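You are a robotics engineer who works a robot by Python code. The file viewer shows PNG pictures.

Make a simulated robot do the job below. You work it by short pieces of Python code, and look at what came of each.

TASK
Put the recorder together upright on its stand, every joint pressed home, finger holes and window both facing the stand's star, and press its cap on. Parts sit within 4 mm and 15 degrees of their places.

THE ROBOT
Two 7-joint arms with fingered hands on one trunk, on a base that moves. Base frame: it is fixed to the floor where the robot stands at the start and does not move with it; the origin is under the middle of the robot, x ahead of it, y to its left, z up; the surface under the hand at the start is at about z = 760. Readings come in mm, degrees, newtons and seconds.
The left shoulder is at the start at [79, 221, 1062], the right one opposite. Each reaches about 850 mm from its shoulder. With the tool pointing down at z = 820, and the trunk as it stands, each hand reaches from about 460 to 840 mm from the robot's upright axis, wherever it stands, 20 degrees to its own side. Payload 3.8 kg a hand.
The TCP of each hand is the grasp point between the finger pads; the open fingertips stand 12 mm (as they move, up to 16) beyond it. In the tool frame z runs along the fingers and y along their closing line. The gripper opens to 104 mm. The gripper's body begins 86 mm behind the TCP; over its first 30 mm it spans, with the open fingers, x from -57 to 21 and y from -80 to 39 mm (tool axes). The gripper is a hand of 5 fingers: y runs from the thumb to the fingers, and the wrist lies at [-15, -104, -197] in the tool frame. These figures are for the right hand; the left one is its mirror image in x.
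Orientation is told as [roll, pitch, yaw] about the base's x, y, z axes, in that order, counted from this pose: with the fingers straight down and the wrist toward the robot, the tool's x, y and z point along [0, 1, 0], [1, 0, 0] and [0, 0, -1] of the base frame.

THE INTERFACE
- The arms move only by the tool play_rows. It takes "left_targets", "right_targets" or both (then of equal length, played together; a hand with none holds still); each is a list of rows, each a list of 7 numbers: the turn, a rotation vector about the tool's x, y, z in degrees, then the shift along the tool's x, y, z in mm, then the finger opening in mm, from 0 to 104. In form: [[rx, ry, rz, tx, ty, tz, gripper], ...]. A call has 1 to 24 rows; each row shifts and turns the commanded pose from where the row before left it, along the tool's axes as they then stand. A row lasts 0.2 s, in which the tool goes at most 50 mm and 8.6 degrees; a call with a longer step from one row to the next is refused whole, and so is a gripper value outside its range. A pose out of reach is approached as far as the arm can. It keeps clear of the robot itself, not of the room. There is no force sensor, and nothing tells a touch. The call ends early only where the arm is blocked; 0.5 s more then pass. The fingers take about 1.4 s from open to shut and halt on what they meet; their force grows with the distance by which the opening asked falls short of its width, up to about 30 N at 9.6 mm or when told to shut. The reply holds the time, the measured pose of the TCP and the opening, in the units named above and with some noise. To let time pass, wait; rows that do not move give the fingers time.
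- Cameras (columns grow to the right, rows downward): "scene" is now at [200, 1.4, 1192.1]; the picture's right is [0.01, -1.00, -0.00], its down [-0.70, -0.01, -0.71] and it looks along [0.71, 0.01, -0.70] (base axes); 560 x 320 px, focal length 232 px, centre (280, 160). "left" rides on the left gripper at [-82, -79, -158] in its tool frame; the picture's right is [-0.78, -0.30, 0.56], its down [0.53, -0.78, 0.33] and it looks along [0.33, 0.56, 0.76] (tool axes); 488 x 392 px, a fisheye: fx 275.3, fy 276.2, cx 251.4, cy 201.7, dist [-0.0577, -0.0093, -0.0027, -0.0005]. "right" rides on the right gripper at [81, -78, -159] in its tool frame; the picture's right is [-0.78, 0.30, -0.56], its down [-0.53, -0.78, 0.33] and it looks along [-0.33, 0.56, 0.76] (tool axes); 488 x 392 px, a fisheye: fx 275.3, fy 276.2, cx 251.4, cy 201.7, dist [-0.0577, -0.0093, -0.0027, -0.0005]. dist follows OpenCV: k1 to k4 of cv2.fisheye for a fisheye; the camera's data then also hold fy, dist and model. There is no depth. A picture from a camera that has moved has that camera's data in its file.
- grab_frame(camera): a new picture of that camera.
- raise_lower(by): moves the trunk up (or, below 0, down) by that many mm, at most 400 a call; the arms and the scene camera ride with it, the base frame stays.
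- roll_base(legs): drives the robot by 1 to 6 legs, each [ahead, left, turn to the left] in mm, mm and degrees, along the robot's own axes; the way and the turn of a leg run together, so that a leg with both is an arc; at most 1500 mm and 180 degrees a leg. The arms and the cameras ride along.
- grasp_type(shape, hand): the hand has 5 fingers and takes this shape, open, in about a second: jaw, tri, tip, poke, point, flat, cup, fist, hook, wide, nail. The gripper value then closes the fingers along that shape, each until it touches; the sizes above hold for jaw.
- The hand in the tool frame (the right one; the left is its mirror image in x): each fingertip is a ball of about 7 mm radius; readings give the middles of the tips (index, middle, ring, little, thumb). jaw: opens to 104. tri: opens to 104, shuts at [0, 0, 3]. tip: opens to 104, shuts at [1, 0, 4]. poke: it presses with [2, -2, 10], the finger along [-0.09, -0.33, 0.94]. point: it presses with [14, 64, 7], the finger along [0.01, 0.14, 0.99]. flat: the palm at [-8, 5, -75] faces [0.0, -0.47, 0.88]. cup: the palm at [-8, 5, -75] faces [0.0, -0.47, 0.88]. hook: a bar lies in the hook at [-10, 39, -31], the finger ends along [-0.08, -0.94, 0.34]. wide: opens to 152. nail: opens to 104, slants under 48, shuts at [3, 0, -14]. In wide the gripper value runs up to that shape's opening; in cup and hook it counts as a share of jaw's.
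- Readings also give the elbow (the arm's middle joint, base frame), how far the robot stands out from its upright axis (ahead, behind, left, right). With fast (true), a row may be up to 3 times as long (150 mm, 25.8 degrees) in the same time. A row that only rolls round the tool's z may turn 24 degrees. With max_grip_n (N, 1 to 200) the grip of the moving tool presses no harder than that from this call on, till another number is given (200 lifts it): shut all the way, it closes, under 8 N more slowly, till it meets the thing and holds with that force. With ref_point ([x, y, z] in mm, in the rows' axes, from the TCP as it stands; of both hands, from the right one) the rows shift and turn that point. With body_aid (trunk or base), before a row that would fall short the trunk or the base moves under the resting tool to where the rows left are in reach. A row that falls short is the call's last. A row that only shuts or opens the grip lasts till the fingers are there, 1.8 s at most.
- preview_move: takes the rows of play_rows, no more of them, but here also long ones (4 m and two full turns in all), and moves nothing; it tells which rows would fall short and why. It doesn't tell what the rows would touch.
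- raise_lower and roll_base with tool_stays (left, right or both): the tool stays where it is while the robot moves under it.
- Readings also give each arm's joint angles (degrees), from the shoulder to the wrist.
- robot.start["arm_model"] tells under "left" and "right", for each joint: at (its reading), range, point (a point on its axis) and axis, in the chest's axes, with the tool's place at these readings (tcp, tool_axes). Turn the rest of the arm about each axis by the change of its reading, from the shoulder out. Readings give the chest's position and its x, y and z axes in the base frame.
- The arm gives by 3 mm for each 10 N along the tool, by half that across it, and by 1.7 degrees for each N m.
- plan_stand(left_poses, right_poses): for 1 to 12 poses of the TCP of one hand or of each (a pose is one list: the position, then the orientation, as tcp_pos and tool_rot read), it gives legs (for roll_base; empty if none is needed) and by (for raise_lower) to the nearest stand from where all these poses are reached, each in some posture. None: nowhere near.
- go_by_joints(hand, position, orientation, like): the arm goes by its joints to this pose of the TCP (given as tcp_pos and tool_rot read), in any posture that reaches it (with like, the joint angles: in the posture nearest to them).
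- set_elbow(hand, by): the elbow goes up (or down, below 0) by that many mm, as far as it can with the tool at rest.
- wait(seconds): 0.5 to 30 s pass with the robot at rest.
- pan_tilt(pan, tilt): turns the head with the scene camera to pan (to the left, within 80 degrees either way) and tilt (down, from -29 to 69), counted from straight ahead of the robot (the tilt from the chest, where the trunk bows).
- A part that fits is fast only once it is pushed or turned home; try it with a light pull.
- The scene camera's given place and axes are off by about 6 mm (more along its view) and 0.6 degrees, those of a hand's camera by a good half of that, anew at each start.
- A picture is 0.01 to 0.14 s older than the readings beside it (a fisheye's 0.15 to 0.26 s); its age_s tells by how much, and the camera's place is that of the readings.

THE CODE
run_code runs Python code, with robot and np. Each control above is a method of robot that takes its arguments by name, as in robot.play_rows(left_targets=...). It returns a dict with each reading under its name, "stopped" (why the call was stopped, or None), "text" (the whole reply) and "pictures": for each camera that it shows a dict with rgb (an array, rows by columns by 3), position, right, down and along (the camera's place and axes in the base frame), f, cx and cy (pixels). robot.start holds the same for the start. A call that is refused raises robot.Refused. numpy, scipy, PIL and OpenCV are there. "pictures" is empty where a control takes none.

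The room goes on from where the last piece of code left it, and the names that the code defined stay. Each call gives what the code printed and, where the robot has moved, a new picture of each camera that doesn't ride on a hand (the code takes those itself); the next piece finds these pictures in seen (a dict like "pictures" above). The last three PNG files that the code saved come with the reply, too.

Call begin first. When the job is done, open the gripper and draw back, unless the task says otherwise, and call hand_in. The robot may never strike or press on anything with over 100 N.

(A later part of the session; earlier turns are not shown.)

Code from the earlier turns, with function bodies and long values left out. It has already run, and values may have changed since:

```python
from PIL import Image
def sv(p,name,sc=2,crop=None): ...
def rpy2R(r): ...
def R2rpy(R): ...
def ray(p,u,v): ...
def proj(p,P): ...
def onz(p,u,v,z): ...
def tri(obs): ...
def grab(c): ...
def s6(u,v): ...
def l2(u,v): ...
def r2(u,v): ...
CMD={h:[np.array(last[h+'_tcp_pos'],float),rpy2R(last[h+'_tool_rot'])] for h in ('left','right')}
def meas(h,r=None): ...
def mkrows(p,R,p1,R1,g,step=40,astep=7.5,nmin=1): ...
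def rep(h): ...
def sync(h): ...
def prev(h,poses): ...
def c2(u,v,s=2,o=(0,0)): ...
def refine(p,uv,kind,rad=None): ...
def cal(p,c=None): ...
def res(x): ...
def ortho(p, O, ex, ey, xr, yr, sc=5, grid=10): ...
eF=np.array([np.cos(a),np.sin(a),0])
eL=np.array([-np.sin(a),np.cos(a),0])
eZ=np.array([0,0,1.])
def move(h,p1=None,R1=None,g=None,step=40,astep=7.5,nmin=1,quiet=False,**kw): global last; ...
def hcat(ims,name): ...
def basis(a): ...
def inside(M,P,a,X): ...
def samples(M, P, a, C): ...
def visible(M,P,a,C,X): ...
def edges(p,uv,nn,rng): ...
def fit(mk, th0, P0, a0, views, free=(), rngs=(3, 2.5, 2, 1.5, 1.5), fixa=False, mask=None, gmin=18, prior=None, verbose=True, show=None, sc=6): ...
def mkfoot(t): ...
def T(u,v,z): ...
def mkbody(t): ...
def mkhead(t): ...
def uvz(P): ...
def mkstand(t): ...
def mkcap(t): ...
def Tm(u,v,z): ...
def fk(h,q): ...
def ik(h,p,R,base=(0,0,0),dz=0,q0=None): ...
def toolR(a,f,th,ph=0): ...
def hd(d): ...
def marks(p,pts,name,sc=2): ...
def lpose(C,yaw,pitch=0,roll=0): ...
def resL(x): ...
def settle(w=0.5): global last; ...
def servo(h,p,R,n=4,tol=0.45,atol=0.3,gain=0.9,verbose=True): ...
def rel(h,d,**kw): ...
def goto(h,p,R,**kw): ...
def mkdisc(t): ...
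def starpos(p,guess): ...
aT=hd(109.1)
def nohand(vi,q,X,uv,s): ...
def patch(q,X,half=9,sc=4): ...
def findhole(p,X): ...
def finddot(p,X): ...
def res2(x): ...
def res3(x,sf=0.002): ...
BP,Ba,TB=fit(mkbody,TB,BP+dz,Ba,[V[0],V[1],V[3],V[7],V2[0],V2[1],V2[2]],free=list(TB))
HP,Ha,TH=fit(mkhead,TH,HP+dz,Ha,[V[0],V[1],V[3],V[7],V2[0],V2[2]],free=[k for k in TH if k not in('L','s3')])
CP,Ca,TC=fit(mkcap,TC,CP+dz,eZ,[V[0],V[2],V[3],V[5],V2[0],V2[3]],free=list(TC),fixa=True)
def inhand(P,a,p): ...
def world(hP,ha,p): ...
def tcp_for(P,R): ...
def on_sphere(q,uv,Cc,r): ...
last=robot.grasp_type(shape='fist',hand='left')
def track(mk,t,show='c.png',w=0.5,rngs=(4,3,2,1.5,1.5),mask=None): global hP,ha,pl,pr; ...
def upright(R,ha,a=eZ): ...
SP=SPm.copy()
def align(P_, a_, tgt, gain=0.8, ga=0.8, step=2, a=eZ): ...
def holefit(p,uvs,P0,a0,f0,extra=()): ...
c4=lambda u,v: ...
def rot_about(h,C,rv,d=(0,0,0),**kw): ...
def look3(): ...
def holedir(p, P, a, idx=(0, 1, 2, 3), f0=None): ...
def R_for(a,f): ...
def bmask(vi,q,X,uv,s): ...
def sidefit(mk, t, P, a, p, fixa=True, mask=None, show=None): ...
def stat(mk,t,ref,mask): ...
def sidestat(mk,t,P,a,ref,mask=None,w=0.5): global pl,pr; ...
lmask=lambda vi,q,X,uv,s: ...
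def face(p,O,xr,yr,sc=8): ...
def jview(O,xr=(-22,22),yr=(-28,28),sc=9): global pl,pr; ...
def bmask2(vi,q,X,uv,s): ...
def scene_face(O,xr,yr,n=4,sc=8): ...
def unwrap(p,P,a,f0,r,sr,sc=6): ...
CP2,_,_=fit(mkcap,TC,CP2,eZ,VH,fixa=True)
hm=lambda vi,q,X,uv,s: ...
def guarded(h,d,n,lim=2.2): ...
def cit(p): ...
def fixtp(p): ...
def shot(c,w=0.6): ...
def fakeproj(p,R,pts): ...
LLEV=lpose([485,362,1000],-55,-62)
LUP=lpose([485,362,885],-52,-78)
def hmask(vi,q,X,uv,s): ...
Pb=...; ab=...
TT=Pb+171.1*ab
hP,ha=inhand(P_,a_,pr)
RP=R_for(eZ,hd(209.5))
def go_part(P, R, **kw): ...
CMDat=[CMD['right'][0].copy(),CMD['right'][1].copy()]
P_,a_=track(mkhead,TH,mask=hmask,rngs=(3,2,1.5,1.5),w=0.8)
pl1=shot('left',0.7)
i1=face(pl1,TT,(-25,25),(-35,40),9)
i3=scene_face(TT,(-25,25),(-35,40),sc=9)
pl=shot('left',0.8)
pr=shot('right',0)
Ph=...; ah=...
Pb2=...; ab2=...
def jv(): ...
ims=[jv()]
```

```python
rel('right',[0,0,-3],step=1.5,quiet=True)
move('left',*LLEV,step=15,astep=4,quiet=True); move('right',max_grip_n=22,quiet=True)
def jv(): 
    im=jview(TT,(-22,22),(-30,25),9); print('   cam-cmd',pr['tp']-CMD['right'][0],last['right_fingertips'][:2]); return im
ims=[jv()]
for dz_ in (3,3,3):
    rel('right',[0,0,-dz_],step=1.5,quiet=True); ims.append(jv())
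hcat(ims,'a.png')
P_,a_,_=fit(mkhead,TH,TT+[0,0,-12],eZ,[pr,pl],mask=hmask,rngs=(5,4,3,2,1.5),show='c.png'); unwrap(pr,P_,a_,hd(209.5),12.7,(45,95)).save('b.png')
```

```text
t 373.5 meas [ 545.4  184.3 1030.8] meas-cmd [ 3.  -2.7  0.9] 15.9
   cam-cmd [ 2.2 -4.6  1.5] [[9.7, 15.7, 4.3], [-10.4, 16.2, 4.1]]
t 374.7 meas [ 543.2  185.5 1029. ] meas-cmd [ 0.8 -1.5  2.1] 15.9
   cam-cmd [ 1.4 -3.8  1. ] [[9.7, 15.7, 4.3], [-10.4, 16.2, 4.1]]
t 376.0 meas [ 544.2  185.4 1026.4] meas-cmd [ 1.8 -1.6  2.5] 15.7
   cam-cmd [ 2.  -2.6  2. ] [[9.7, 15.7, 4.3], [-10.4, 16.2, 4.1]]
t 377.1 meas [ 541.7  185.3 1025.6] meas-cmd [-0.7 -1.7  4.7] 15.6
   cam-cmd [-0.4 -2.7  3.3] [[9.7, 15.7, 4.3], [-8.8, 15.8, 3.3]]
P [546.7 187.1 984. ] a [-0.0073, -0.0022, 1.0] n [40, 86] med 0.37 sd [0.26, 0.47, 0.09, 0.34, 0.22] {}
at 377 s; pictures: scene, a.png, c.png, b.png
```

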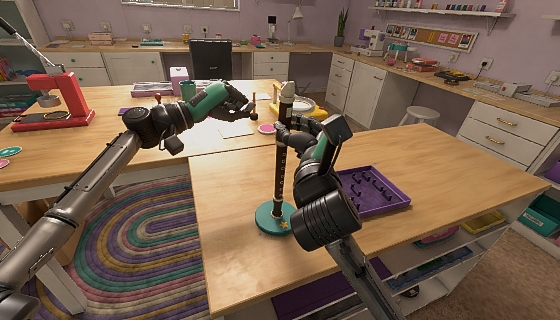

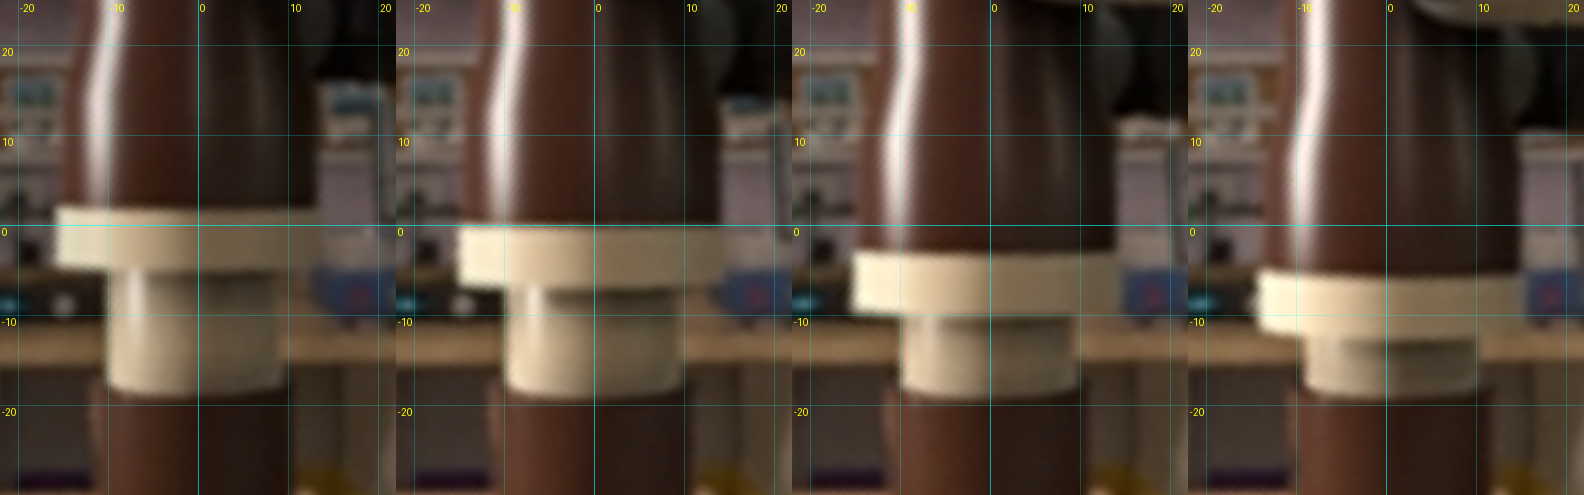

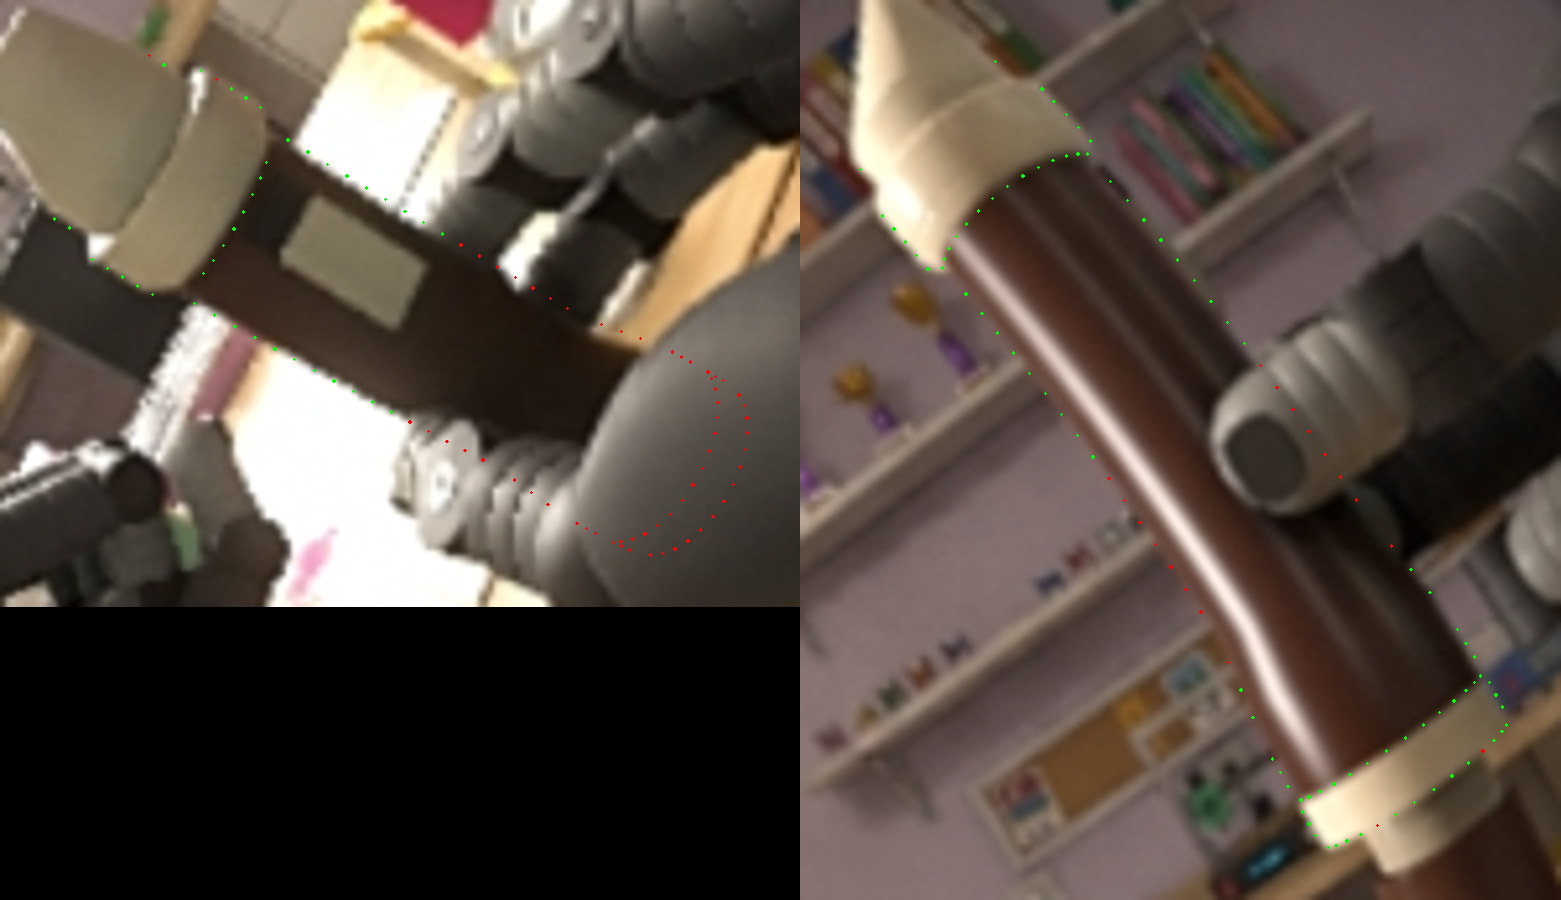

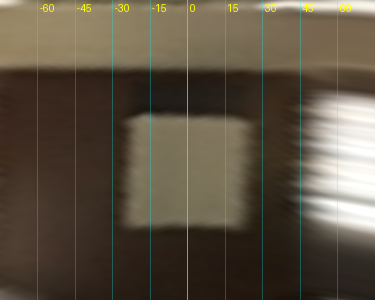

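```python
ims=[]
for dz_ in (3,3,3,2.5):
    rel('right',[0,0,-dz_],step=1.5,quiet=True); ims.append(jv())
hcat(ims,'a.png'); sv(pl,'b.png',2)
```

```text
t 378.5 meas [ 542.8  184.1 1022.9] meas-cmd [ 0.4 -2.9  5. ] 15.6
   cam-cmd [ 1.1 -3.3  5.4] [[9.7, 15.7, 4.3], [-8.8, 15.8, 3.3]]
t 379.7 meas [ 541.8  184.7 1021.1] meas-cmd [-0.6 -2.3  6.2] 15.7
   cam-cmd [ 0.  -2.6  7. ] [[9.7, 15.7, 4.3], [-8.8, 15.8, 3.3]]
t 381.1 meas [ 541.5  185.  1018.2] meas-cmd [-0.9 -2.   6.3] 15.8
   cam-cmd [ 1.7 -3.   4.9] [[10.0, 16.2, 4.2], [-8.8, 15.8, 3.3]]
t 382.1 meas [ 541.4  185.2 1016.5] meas-cmd [-1.  -1.8  7.1] 15.8
   cam-cmd [ 0.2 -3.4  7.4] [[10.0, 16.2, 4.2], [-8.8, 15.8, 3.3]]
at 382 s; pictures: scene, a.png, b.png
```

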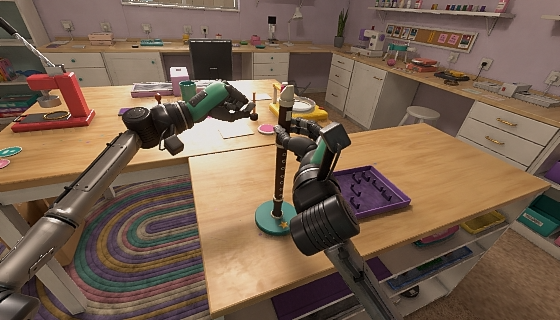

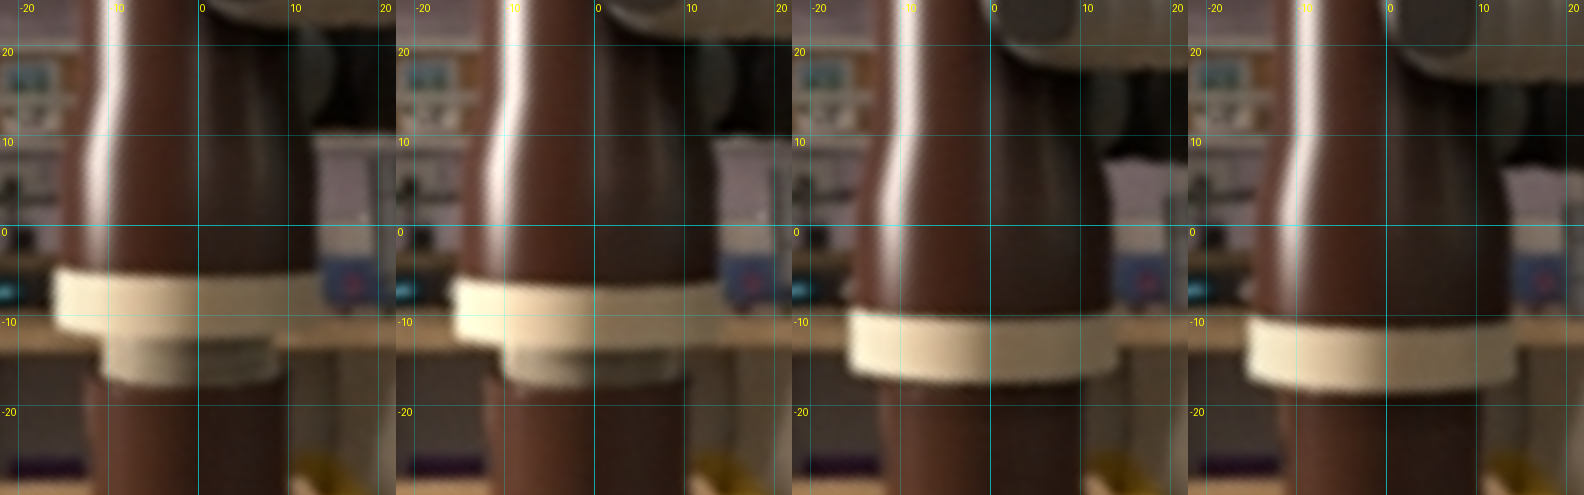

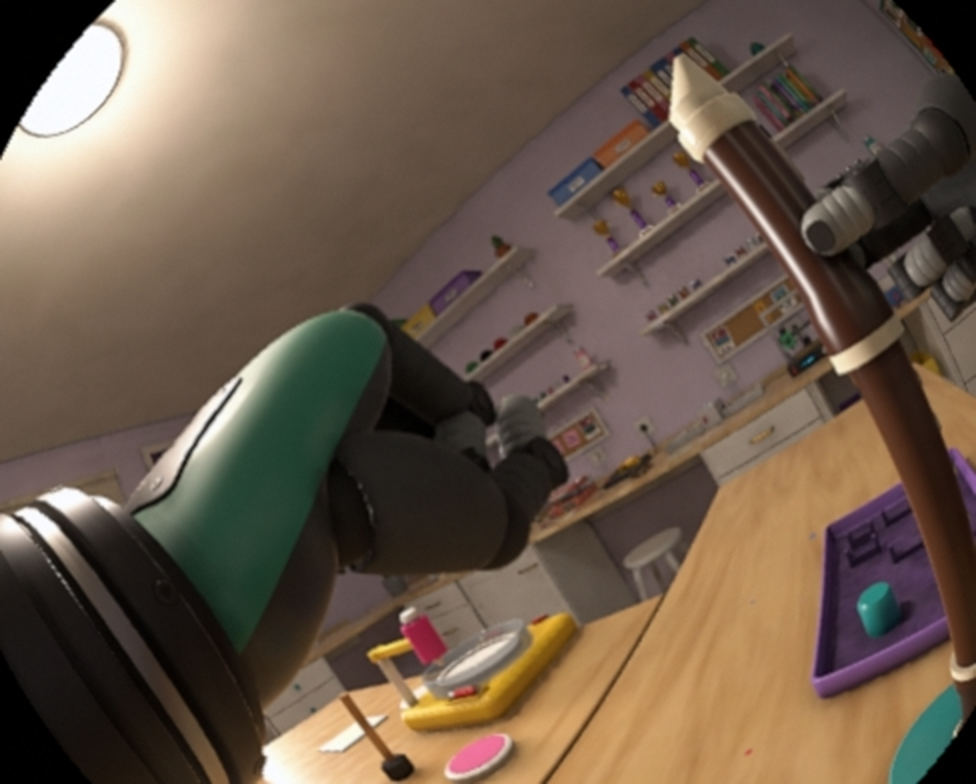

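```python
ims=[]
rel('right',[0,0,-3],step=1.5,quiet=True); ims.append(jv())
rel('right',[0,0,10],step=2,quiet=True); ims.append(jv())
move('left',*LUP,step=15,astep=4,quiet=True); ims.append(jv()); hcat(ims,'a.png')
```

```text
BIG ERR time_s: 382.9
left_tcp_pos: [654.7, 266.0, 999.7]
left_tool_rot: [-0.2, -62.1, -54.8]
left_grip_width: 0.0
left_shape: fist
left_fingertips: [[-6.2, -5.1, -58.1], [9.6, -6.8, -57.2], [24.7, -10.2, -63.6], [36.8, -9.4, -66.3], [-20.2, 17.3, -18.6]]
left_joint angles: [74.3, 7.2, -34.2, 53.3, 122.1, -45.6, -78.0]
left_elbow: [215.4, 486.9, 939.3]
right_tcp_pos: [540.9, 184.3, 1016.2]
right_tool_rot: [91.4, 0.1, -50.4]
right_grip_width: 15.8
right_shape: tri
right_fingertips: [[10.0, 16.2, 4.2], [-8.8, 15.8, 3.3], [-25.8, -4.2, -65.6], [-36.6, -5.6, -70.4], [0.8, -16.3, 3.3]]
right_joint angles: [26.8, 16.2, -26.0, 131.9, -36.9, -64.4, 132.3]
right_elbow: [175.9, -71.6, 789.0]
right joints allow a turn about the tool's z of: [80.0, -170.0]
trunk travel left (down, up): [-151.0, 305.0]
robot x, y, heading: [-58.2, 174.4, 14.2]
stands out: [756.0, 349.0, 343.0, 355.0]
chest position: [-21.2, 181.4, 1072.4]
chest axes: [[0.9415, 0.2357, -0.2409], [-0.2429, 0.9701, -0.0003], [0.2336, 0.0588, 0.9706]]
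head pan, tilt: [-13.9, 20.1]
t 383.4 meas [ 540.8  184.3 1016.4] meas-cmd [-1.6 -2.7 10. ] 15.7
   cam-cmd [-2.  -2.5 11. ] [[9.2, 16.0, 3.7], [-8.8, 15.8, 3.3]]
t 385.2 meas [ 541.3  185.  1019. ] meas-cmd [-1.1 -2.   2.6] 16.2
   cam-cmd [-0.2 -1.1  2.7] [[8.9, 14.6, 4.1], [-9.8, 15.6, 4.0]]
t 387.3 meas [ 542.8  185.  1018.9] meas-cmd [ 0.4 -2.   2.5] 16.3
   cam-cmd [ 0.3 -2.4  3. ] [[8.9, 14.6, 4.1], [-9.2, 15.9, 3.3]]
at 387 s; pictures: scene, a.png
```

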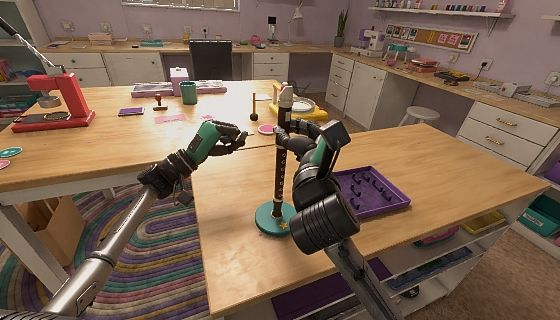

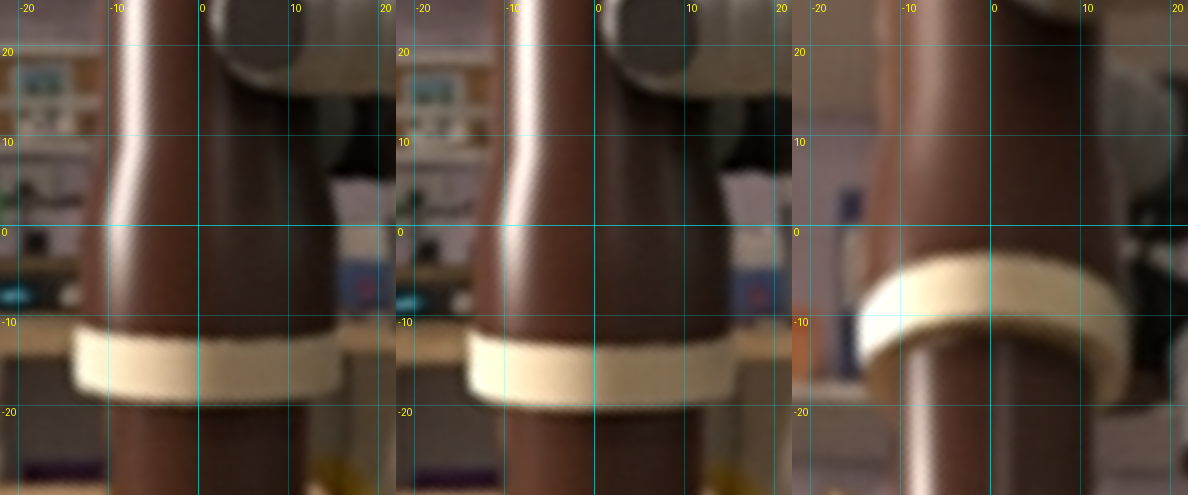

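```python
rel('right',[0,0,1.2],step=2,quiet=True)
move('right',g=66); settle(0.6); print(last['right_fingertips'])
zt=CMD['right'][1][:,2]; p0,R0_=CMD['right']
prev('right',[(p0-40*zt,R0_),(p0-40*zt-95*eL,R0_)])
ok=rel('right',-40*zt,step=8)
pr=shot('right'); pl=shot('left',0); sv(pr,'a.png',2); sv(pl,'b.png',2)
```

```text
right pos [ 543.2  185.  1018.5] rpy [ 90.5   0.6 -50.4] err [ 0.8 -2.   0.9] aerr [ 0.3 -0.2  0. ] w 67.8 q [ 27.9  16.3 -26.3 131.9 -35.7 -66.  131.5] stop None
[[7.8, 40.4, 3.3], [-8.6, 40.4, 4.7], [-24.6, -7.4, -55.8], [-36.4, -8.1, -61.1], [0.4, -41.0, 3.0]]
every row is in reach
right fingertips at the last pose, as now bent (base frame): [[573.0, 42.0, 1026.0], [573.0, 42.0, 1009.0], [497.0, 41.0, 993.0], [491.0, 37.0, 982.0], [520.0, 103.0, 1019.0]]
right pos [ 510.7  159.8 1018.3] rpy [ 90.5   0.6 -50.4] err [-0.8 -1.7  0.8] aerr [ 0.3 -0.2  0. ] w 67.9 q [ 21.5  20.  -24.3 140.2 -35.1 -67.3 131.2] stop None
at 392 s; pictures: scene, a.png, b.png
```

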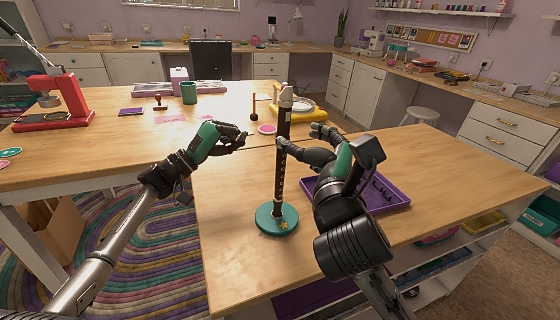

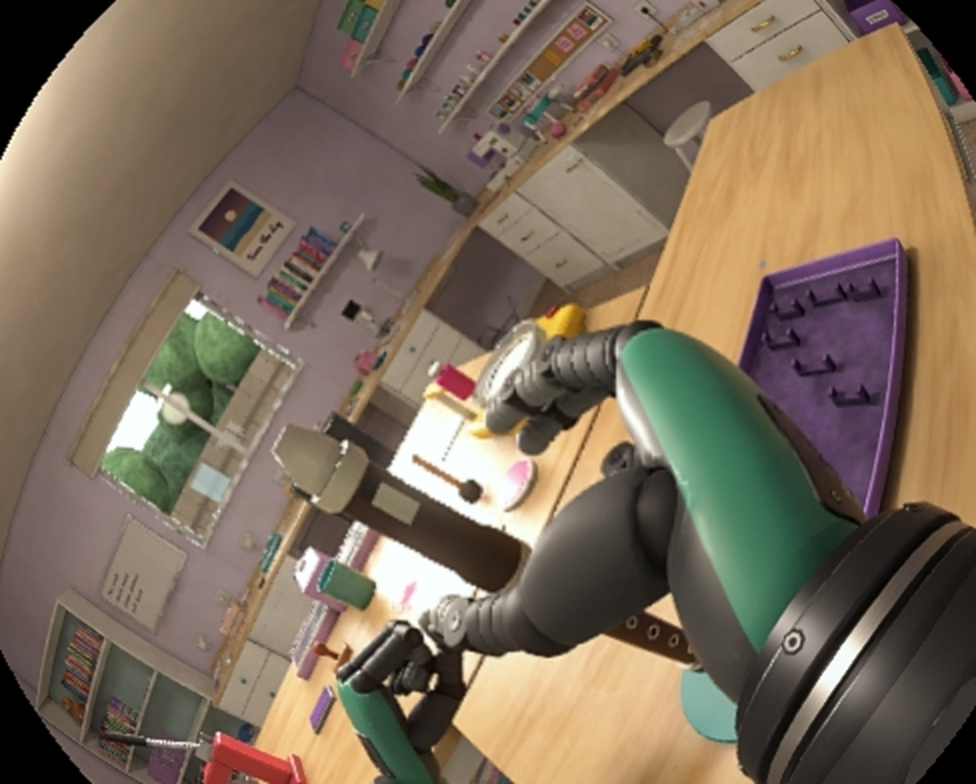

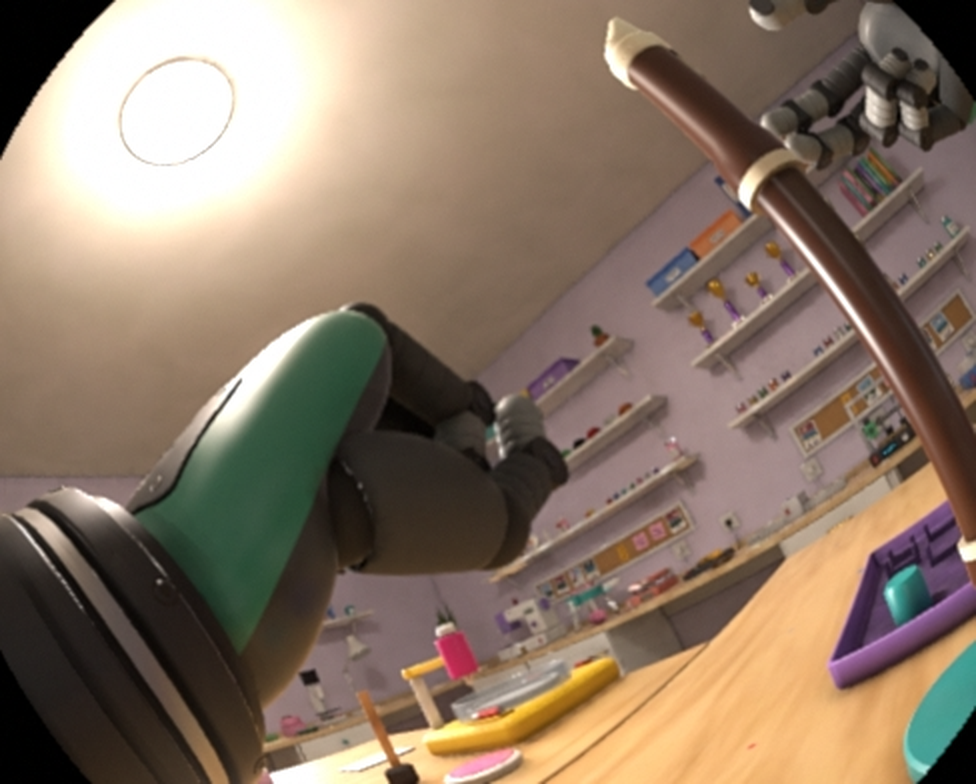

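```python
RC=rpy2R([0,0,42]); GC=np.r_[CP2[:2],783.0]; pC=GC+[0,0,3.5]
print(ik('right',pC,RC,q0=[78,60,-55,90,60,-65,15]))
yt=CMD['right'][1][:,1]
ok=rel('right',120*yt,step=15) and move('right',[630,-50,990],toolR(aT,eZ,45,0),step=25,astep=6) and move('right',[660,-30,920],RC,g=50,step=25,astep=6)
pa=shot('right')
ok=ok and move('right',pC+[0,0,70],RC,step=20)
pr=shot('right'); sv(pr,'a.png',2)
CP3,_,_=fit(mkcap,TC,CP2,eZ,[pa,pr],fixa=True,show='b.png'); print(pr['tp']-CMD['right'][0])
```

```text
(array([ 72.7,  49.1, -54.3,  73.5,  75.4, -58.1, -12.7]), np.float64(0.00042028491395612193), array([ 303. , -178.1,  969.6]), array([597.6, -31.4, 983.7]))
right pos [ 588.9   66.5 1018. ] rpy [ 90.5   0.6 -50.3] err [ 0.9 -2.5  1.5] aerr [ 0.3 -0.2  0.1] w 67.9 q [ 20.5  30.8  -4.9 131.8 -14.  -54.1 130.8] stop None
right pos [630.  -51.2 992.1] rpy [-45.1  -0.2  19.2] err [ 0.  -1.2  2.1] aerr [-0.  -0.2  0.1] w 67.9 q [ 80.9  54.5 -48.4 104.   26.5 -96.6   5.7] stop None
right pos [660.5 -31.1 920.9] rpy [ 0.1 -0.4 42. ] err [ 0.5 -1.1  0.9] aerr [ 0.3 -0.2  0. ] w 49.3 q [ 74.5  52.  -32.1  74.1  74.4 -80.2 -19.7] stop None
right pos [666.1  50.1 856.9] rpy [ 0.  -0.3 41.9] err [1.  0.4 0.4] aerr [ 0.2 -0.2 -0.1] w 49.3 q [ 70.4  44.5 -36.5  76.1  67.  -72.9 -12.8] stop None
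P [666.1  50.4 763.4] a [0.0, 0.0, 1.0] n [62, 61] med 0.35 sd [0.36, 0.14, 0.75, 0.01, 0.01] {}
[-0.7 -1.7  1.7]
at 404 s; pictures: scene, a.png, b.png
```

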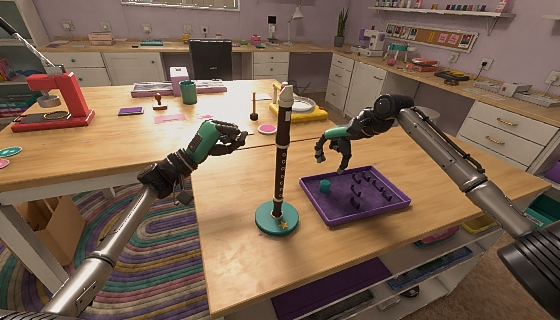

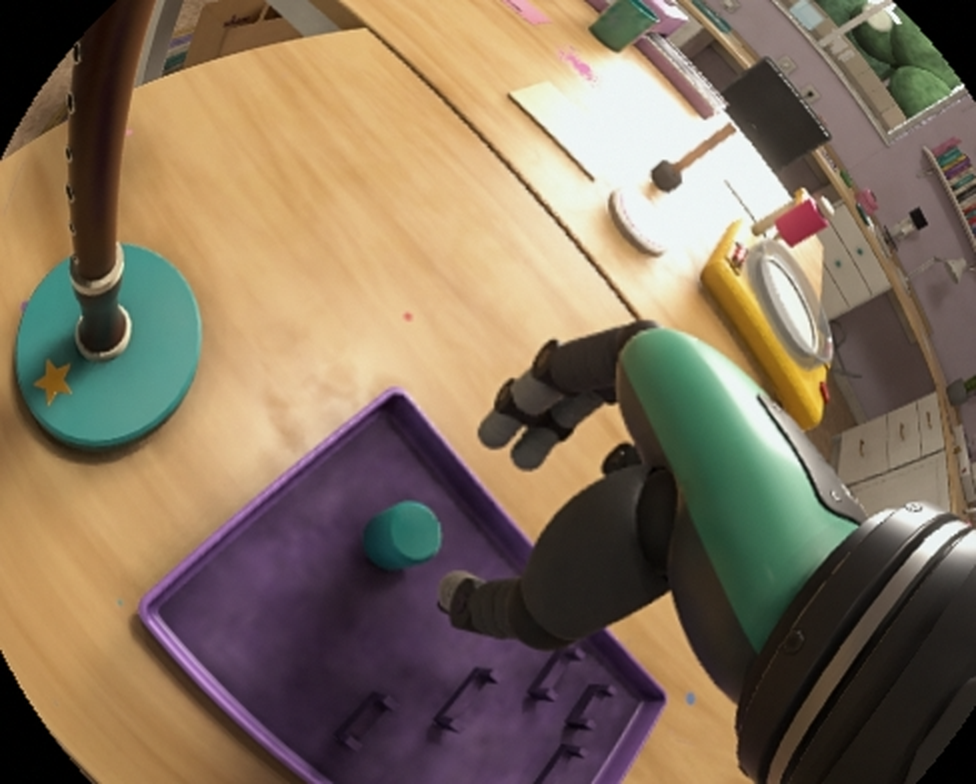

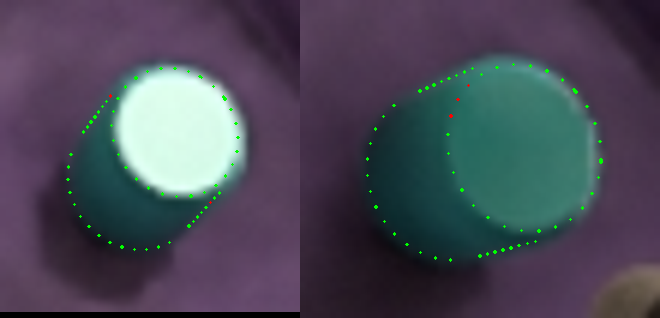

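```python
CP3=np.array([665.7,50.2,764.3]); bias=np.array([0.3,-1.4,1.4])
move('right',CP3+[0,0,50]-bias,RC,step=12)
ok=guarded('right',[0,0,-29.5],3)
pr=shot('right'); P_,a_,_=fit(mkcap,TC,CP3,eZ,[pr],prior=[30,30,.02,.01,.01],show='b.png'); print(ok,inhand(P_,eZ,pr)[0],last['right_fingertips'])
sv(pr,'a.png',5,(170,170,330,340))
```

```text
right pos [666.9  52.5 813.4] rpy [ 0.1 -0.4 41.9] err [1.5 0.9 0.5] aerr [ 0.3 -0.2 -0.1] w 49.3 q [ 67.   44.1 -38.3  74.5  66.8 -67.4 -14.1] stop None
   [665.7  50.2 805.2] extra [-1.1 -2.4  1.5]
   [664.9  51.1 795.9] extra [-1.9 -1.5  2.1]
   [669.1  51.  784.8] extra [ 2.3 -1.6  0.8]
P [666.   52.  764.3] a [0.0, 0.0, 1.0] n [59] med 0.39 sd [0.18, 0.13, 0.02, 0.01, 0.01] {}
True [ 2.5 -1.6 20.6] [[8.9, 31.0, 3.9], [-8.9, 32.0, 3.7], [-24.6, -7.4, -55.8], [-36.4, -8.1, -61.1], [-0.2, -33.2, 3.0]]
at 412 s; pictures: scene, b.png, a.png
```

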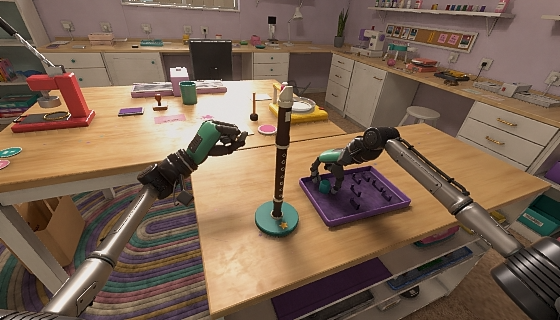

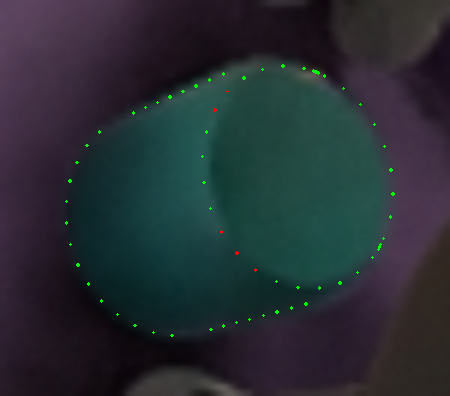

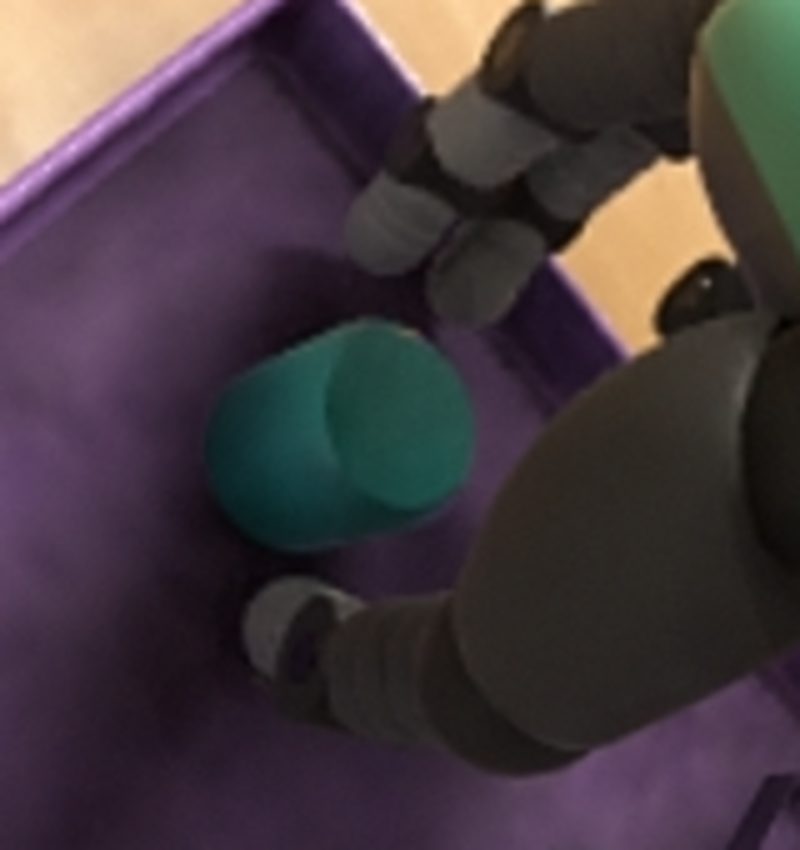

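```python
rel('right',RC@[2.0,-1.5,0],step=1.5,quiet=True); settle()
move('right',g=0,max_grip_n=14); settle(0.8); print(last['right_fingertips'])
pr=shot('right'); P_,a_,_=fit(mkcap,TC,P_,eZ,[pr],prior=[30,30,.02,.01,.01],show='b.png'); hP,ha=inhand(P_,eZ,pr); print(hP,ha*100)
i0=Image.fromarray(pr['rgb']).crop((190,190,310,320)).resize((720,780),Image.LANCZOS)
rel('right',[0,0,15],step=4); rel('right',[0,-20,70],step=15)
pr=shot('right'); print(last['right_fingertips'])
hcat([i0,Image.fromarray(pr['rgb']).crop((190,190,310,320)).resize((720,780),Image.LANCZOS)],'a.png')
```

```text
right pos [665.3  50.9 783.6] rpy [-0.1 -0.4 41.9] err [ 2.4 -1.2  0.2] aerr [ 0.2 -0.4 -0.1] w 25.4 q [ 64.   43.7 -38.5  73.6  66.3 -64.1 -15.3] stop None
[[8.9, 18.1, 4.3], [-8.1, 17.7, 3.3], [-24.4, -6.0, -65.5], [-37.1, -6.7, -69.7], [-0.2, -19.9, 3.0]]
P [666.2  50.9 764.3] a [-0.0, 0.0, 1.0] n [52] med 0.43 sd [0.22, 0.14, 0.02, 0.01, 0.01] {}
[ 0.9  0.6 20.2] [  -0.     0.7 -100. ]
right pos [665.3  51.4 799.8] rpy [-0.1 -0.5 41.9] err [ 2.4 -0.7  1.4] aerr [ 0.3 -0.4 -0.1] w 24.9 q [ 65.2  44.1 -38.1  74.7  66.4 -65.9 -14.4] stop None
right pos [663.2  29.7 870.1] rpy [-0.1 -0.4 41.9] err [ 0.3 -2.4  1.7] aerr [ 0.2 -0.4 -0.1] w 24.9 q [ 70.6  46.6 -35.4  76.4  68.9 -74.  -14.2] stop None
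[[8.6, 18.9, 4.0], [-8.1, 17.7, 3.3], [-25.6, -4.7, -66.0], [-36.4, -6.2, -70.9], [-0.2, -19.9, 3.0]]
at 419 s; pictures: scene, b.png, a.png
```

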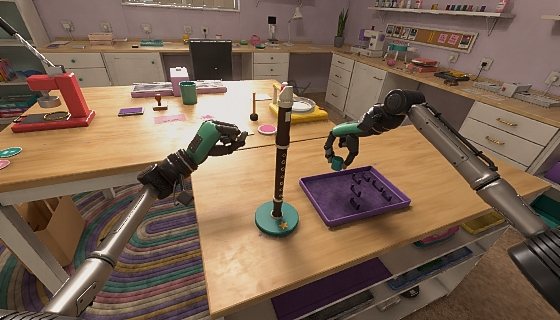

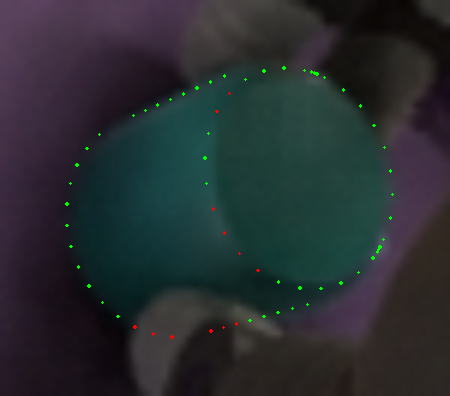

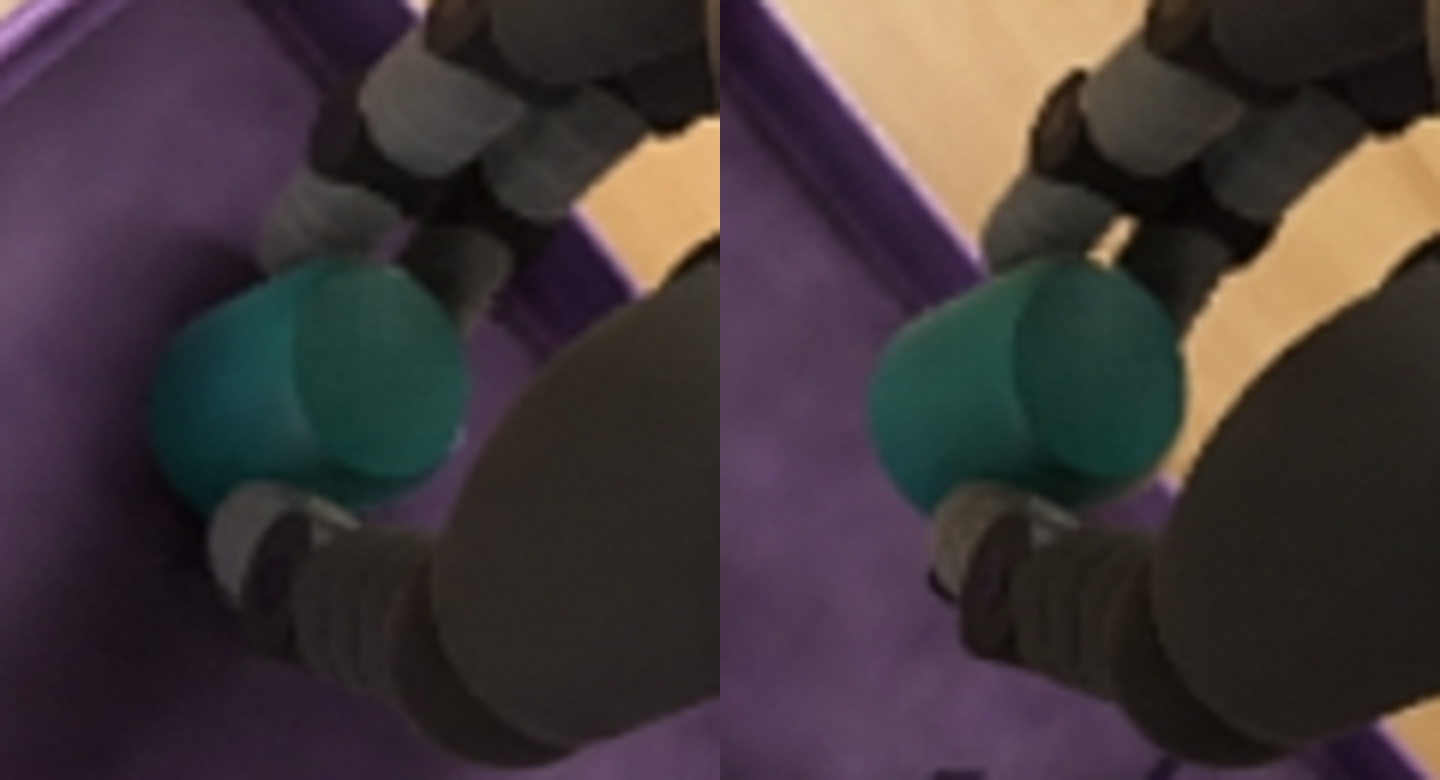

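```python
move('right',[600,-60,930],RC,step=20)
p,R=lpose([390,430,900],-45,-65); print(p,ik('left',p,R)[:2]); 
move('left',CMD['left'][0]+[-30,90,0],step=15); move('left',p,R,step=20)
last=robot.raise_lower(by=200); print(last['text']); settle()
sync('left');sync('right')
Cp=np.array(last['chest position']);CR=np.array(last['chest axes']).T
for yaw in (25,42,60):
    for z in (1090,1135): print(yaw,z,*ik('right',np.array([547,188,z]),rpy2R([0,0,yaw]))[:3])
for C,yaw,pitch in [([485,362,1085],-55,-58),([485,362,975],-52,-78),([470,362,1085],-50,-58),([470,362,975],-48,-78)]:
    p,R=lpose(C,yaw,pitch); q,e,el,wr=ik('left',p,R); print(p,q,round(e,1))
```

```text
right pos [602.9 -62.5 930.5] rpy [ 0.1 -0.4 42.1] err [ 2.9 -2.5  0.5] aerr [ 0.3 -0.2  0.1] w 24.9 q [ 63.3  65.4 -26.1  89.8  82.6 -78.7 -15.2] stop None
[572.8 363.1 904.8] (array([ 41.9,  11.2, -10.2,  81.5, 106.3, -49. , -77.4]), np.float64(0.0016483768303107093))
left pos [623.7 369.2 932.4] rpy [ -0.6 -77.6 -51.5] err [-1.2  1.4  3. ] aerr [ 0.2  0.3 -0.1] w 0.0 q [  60.6    8.5  -16.5   48.2  134.6  -61.5 -101. ] stop None
left pos [573.  364.4 907.2] rpy [ -0.4 -64.7 -44.3] err [0.2 1.3 2.4] aerr [0.1 0.3 0.3] w 0.0 q [ 46.   23.9 -25.2  82.3 125.9 -38.1 -83.6] stop None
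time_s: 427.1
left_tcp_pos: [573.8, 362.4, 1107.2]
left_tool_rot: [0.3, -64.7, -45.2]
left_grip_width: 0.0
left_shape: fist
left_fingertips: [[-6.2, -5.1, -58.1], [9.6, -6.8, -57.2], [24.7, -10.2, -63.6], [36.8, -9.4, -66.3], [-20.2, 17.3, -18.6]]
left_joint angles: [41.8, 0.7, 0.9, 58.8, 98.5, -59.1, -86.8]
left_elbow: [105.8, 446.0, 1074.6]
right_tcp_pos: [601.4, -62.5, 1128.7]
right_tool_rot: [0.3, -0.2, 42.0]
right_grip_width: 23.8
right_shape: tri
right_fingertips: [[7.3, 19.8, 4.1], [-9.3, 17.3, 4.5], [-25.6, -4.7, -66.0], [-36.4, -6.2, -70.9], [-0.2, -19.5, 2.8]]
right_joint angles: [57.3, 48.9, -22.4, 73.3, 69.1, -84.0, -23.2]
right_elbow: [239.5, -198.6, 1187.6]
trunk travel left (down, up): [-351.0, 105.0]
robot x, y, heading: [-58.2, 174.4, 14.2]
stands out: [694.0, 349.0, 343.0, 500.0]
chest position: [-79.1, 165.9, 1280.1]
chest axes: [[0.9696, 0.2428, -0.0316], [-0.2429, 0.97, 0.0003], [0.0307, 0.0074, 0.9995]]
head pan, tilt: [-13.9, 20.1]
25 1090 [ 76.7  39.6 -68.5  91.1  55.9 -72.2  38.4] 0.014469365381075268 [ 282.6 -141.2 1226.1]
25 1135 [ 85.8  40.1 -73.3  90.2  62.6 -73.4  38.8] 0.01203546661382321 [ 287.  -141.8 1261.9]
42 1090 [ 76.8  41.1 -67.8  87.6  68.1 -65.8  16.3] 0.007760110999397535 [ 280.1 -148.4 1228. ]
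42 1135 [ 81.4  40.4 -66.7  86.7  71.  -70.2  15.8] 0.012079681821161046 [ 284.6 -144.5 1247.1]
60 1090 [ 72.9  38.2 -60.   80.5  78.3 -68.2 -10.3] 0.009587930199350433 [ 281.2 -137.2 1213.2]
60 1135 [ 79.6  38.4 -62.6  79.7  82.3 -70.9  -9.2] 0.010849795578439798 [ 286.8 -136.3 1240.6]
[ 653.   265.  1068.3] [  69.    -7.4  -15.7   11.   114.7  -53.9 -107.9] 28.1
[ 654.9  277.8 1019.4] [  59.6   -8.6   -2.6   11.   124.5  -57.8 -127. ] 56.1
[ 645.9  280.  1068.3] [  68.3   -6.6  -11.5   11.   112.4  -54.2 -108.8] 13.9
[ 645.3  289.8 1019.4] [  58.8   -7.8   -3.1   11.   127.4  -58.9 -129.3] 44.0
at 428 s; pictures: scene
```

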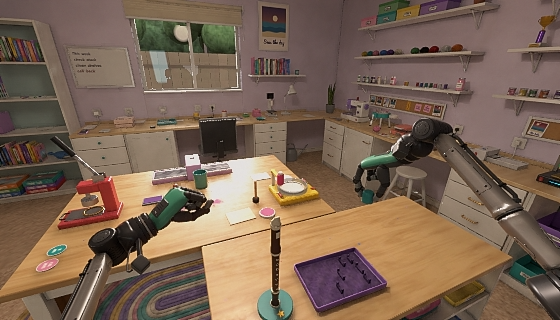

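```python
last=robot.pan_tilt(pan=-12,tilt=35)
BK=np.array([546.8,188.3,1072.0])
best=None
for C,yaw,pitch in [([450,350,1090],-48,-55),([440,345,1090],-45,-55),([430,340,1090],-42,-55),([420,335,1090],-40,-55)]:
    p,R=lpose(C,yaw,pitch); q,e,el,wr=ik('left',p,R); print(p,q,round(e,1),np.linalg.norm((p-SP)[:2]).round(),fakeproj(p,R,[BK-[0,0,60],BK,BK+[0,0,70]]).ravel())
    if best is None and e<0.5 and q[3]>35 and q[1]>-15: best=(p,R)
LCAP=best; move('left',*LCAP,step=12,astep=4)
move('right',[580,60,1150],RC,step=20); move('right',np.r_[BK[:2],1150]+[25,-35,0],RC,step=15)
pr=shot('right');pl=shot('left',0); sv(pr,'a.png',2); sv(pl,'b.png',2)
```

```text
[ 627.9  275.  1064.1] [ 61.   -4.5 -15.   25.2 107.9 -52.1 -99.2] 0.0 119.0 [427.1 221.5 387.2 147.6 325.9  63.8]
[ 621.5  279.4 1064.1] [ 53.7  -0.5 -21.2  39.8 109.1 -45.3 -92.2] 0.0 118.0 [425.5 221.7 385.7 148.4 324.9  65.2]
[ 614.7  284.  1064.1] [ 49.    2.2 -23.6  49.3 107.7 -39.9 -87.2] 0.0 118.0 [424.  221.6 384.4 149.  324.2  66.5]
[ 606.6  285.5 1064.1] [ 45.6   4.4 -25.4  56.1 106.  -35.9 -83.1] 0.0 114.0 [418.9 223.3 379.5 151.9 320.3  70.5]
left pos [ 622.1  278.3 1064.3] rpy [ -0.3 -55.1 -44.9] err [ 0.6 -1.1  0.2] aerr [-0.2  0.1 -0.1] w 0.0 q [ 53.1  -2.6 -15.5  39.8 102.9 -47.3 -91.2] stop None
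right pos [ 580.4   60.6 1148.8] rpy [-0.3  0.2 41.9] err [ 0.4  0.6 -1.2] aerr [-0.4 -0.1 -0.1] w 23.8 q [ 61.   39.9 -28.7  83.1  61.  -86.4  -6.6] stop None
right pos [ 569.8  152.7 1149.2] rpy [-0.3  0.1 41.9] err [-2.  -0.6 -0.8] aerr [-0.3 -0.1 -0.1] w 23.8 q [ 64.8  29.9 -34.6  82.3  54.1 -86.3   1.8] stop None
at 435 s; pictures: scene, a.png, b.png
```

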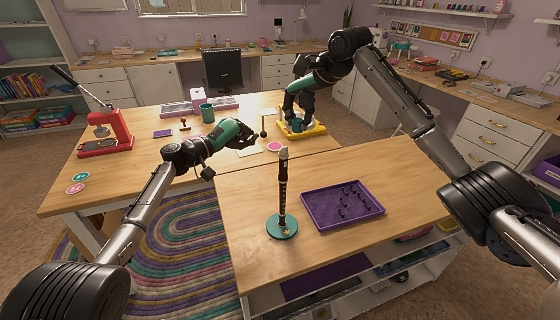

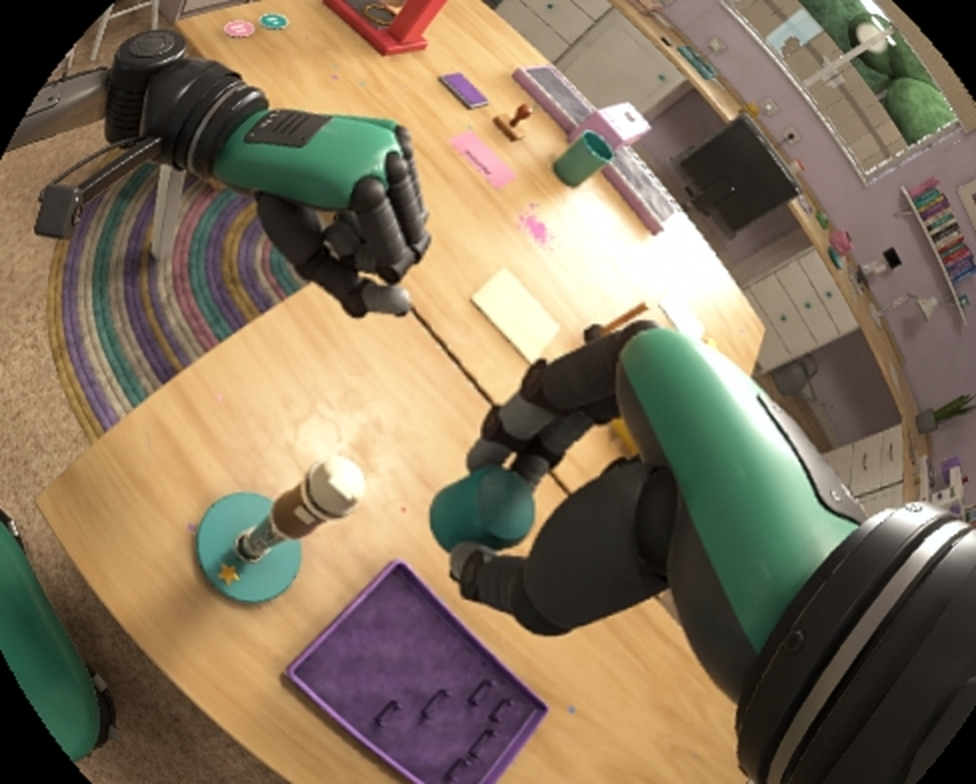

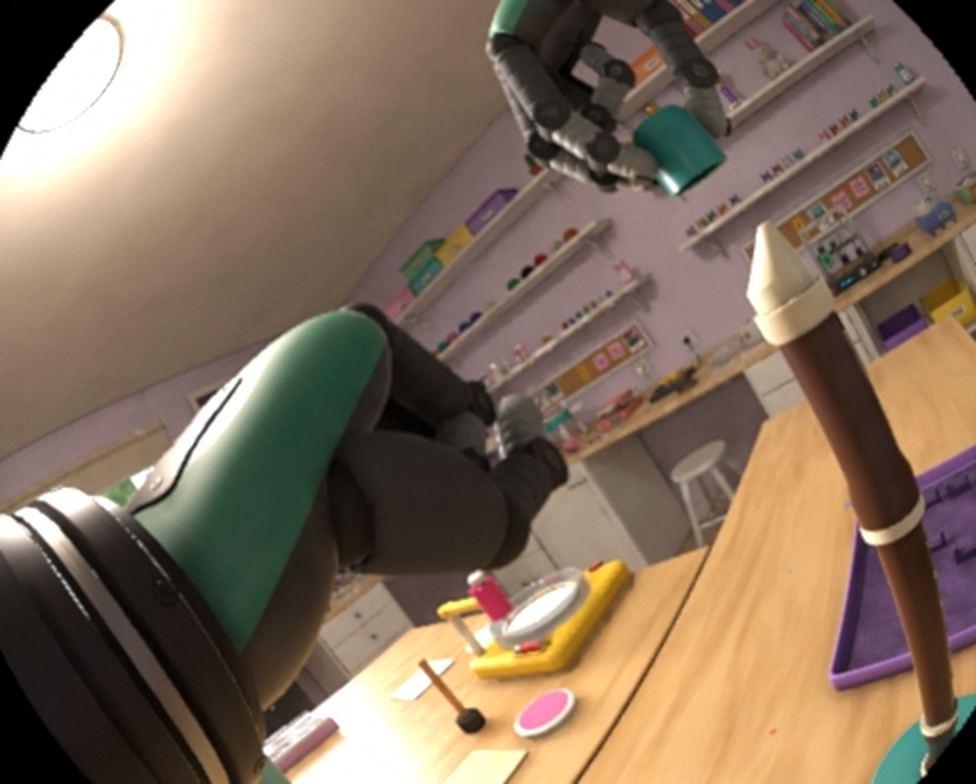

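```python
def mkcap2(t):
    return dict(prof=[(0,15.0),(27,15.0),(31,12.8)],sil=[(0,10),(1,2)],circ=[(0,15.0,'end-'),(31,12.8,'end+')])
P_,a_=track(mkcap2,{},rngs=(4,3,2,1.5,1.5))
Hs,hs_a,_=fit(mkhead,TH,np.r_[BK[:2],977],eZ,[pr,pl],show='b.png',rngs=(4,3,2,1.5,1.5),prior=[30,30,30,.5,.5]); BK=Hs+95*hs_a; print(BK)
hcat([face(pl,BK,(-30,30),(-30,40),8),face(pl,P_,(-30,30),(-20,50),8),face(pr,BK,(-30,30),(-70,40),5)],'a.png')
```

```text
P [ 569.9  153.2 1128.8] a [-0.0274, 0.0546, 0.9981] n [47, 46] med 0.29 sd [0.24, 0.26, 0.15, 0.81, 0.86] {}
t 436.0 inhand [-0.4  0.2 20.4] ang [86.9  0.8] tilt [-1.6  3.1] 23.8
P [546.3 189.2 978.2] a [-0.0054, -0.0094, 0.9999] n [71, 98] med 0.41 sd [0.25, 0.23, 0.22, 0.2, 0.23] {}
[ 545.7  188.3 1073.2]
at 436 s; pictures: scene, c.png, b.png, a.png
```

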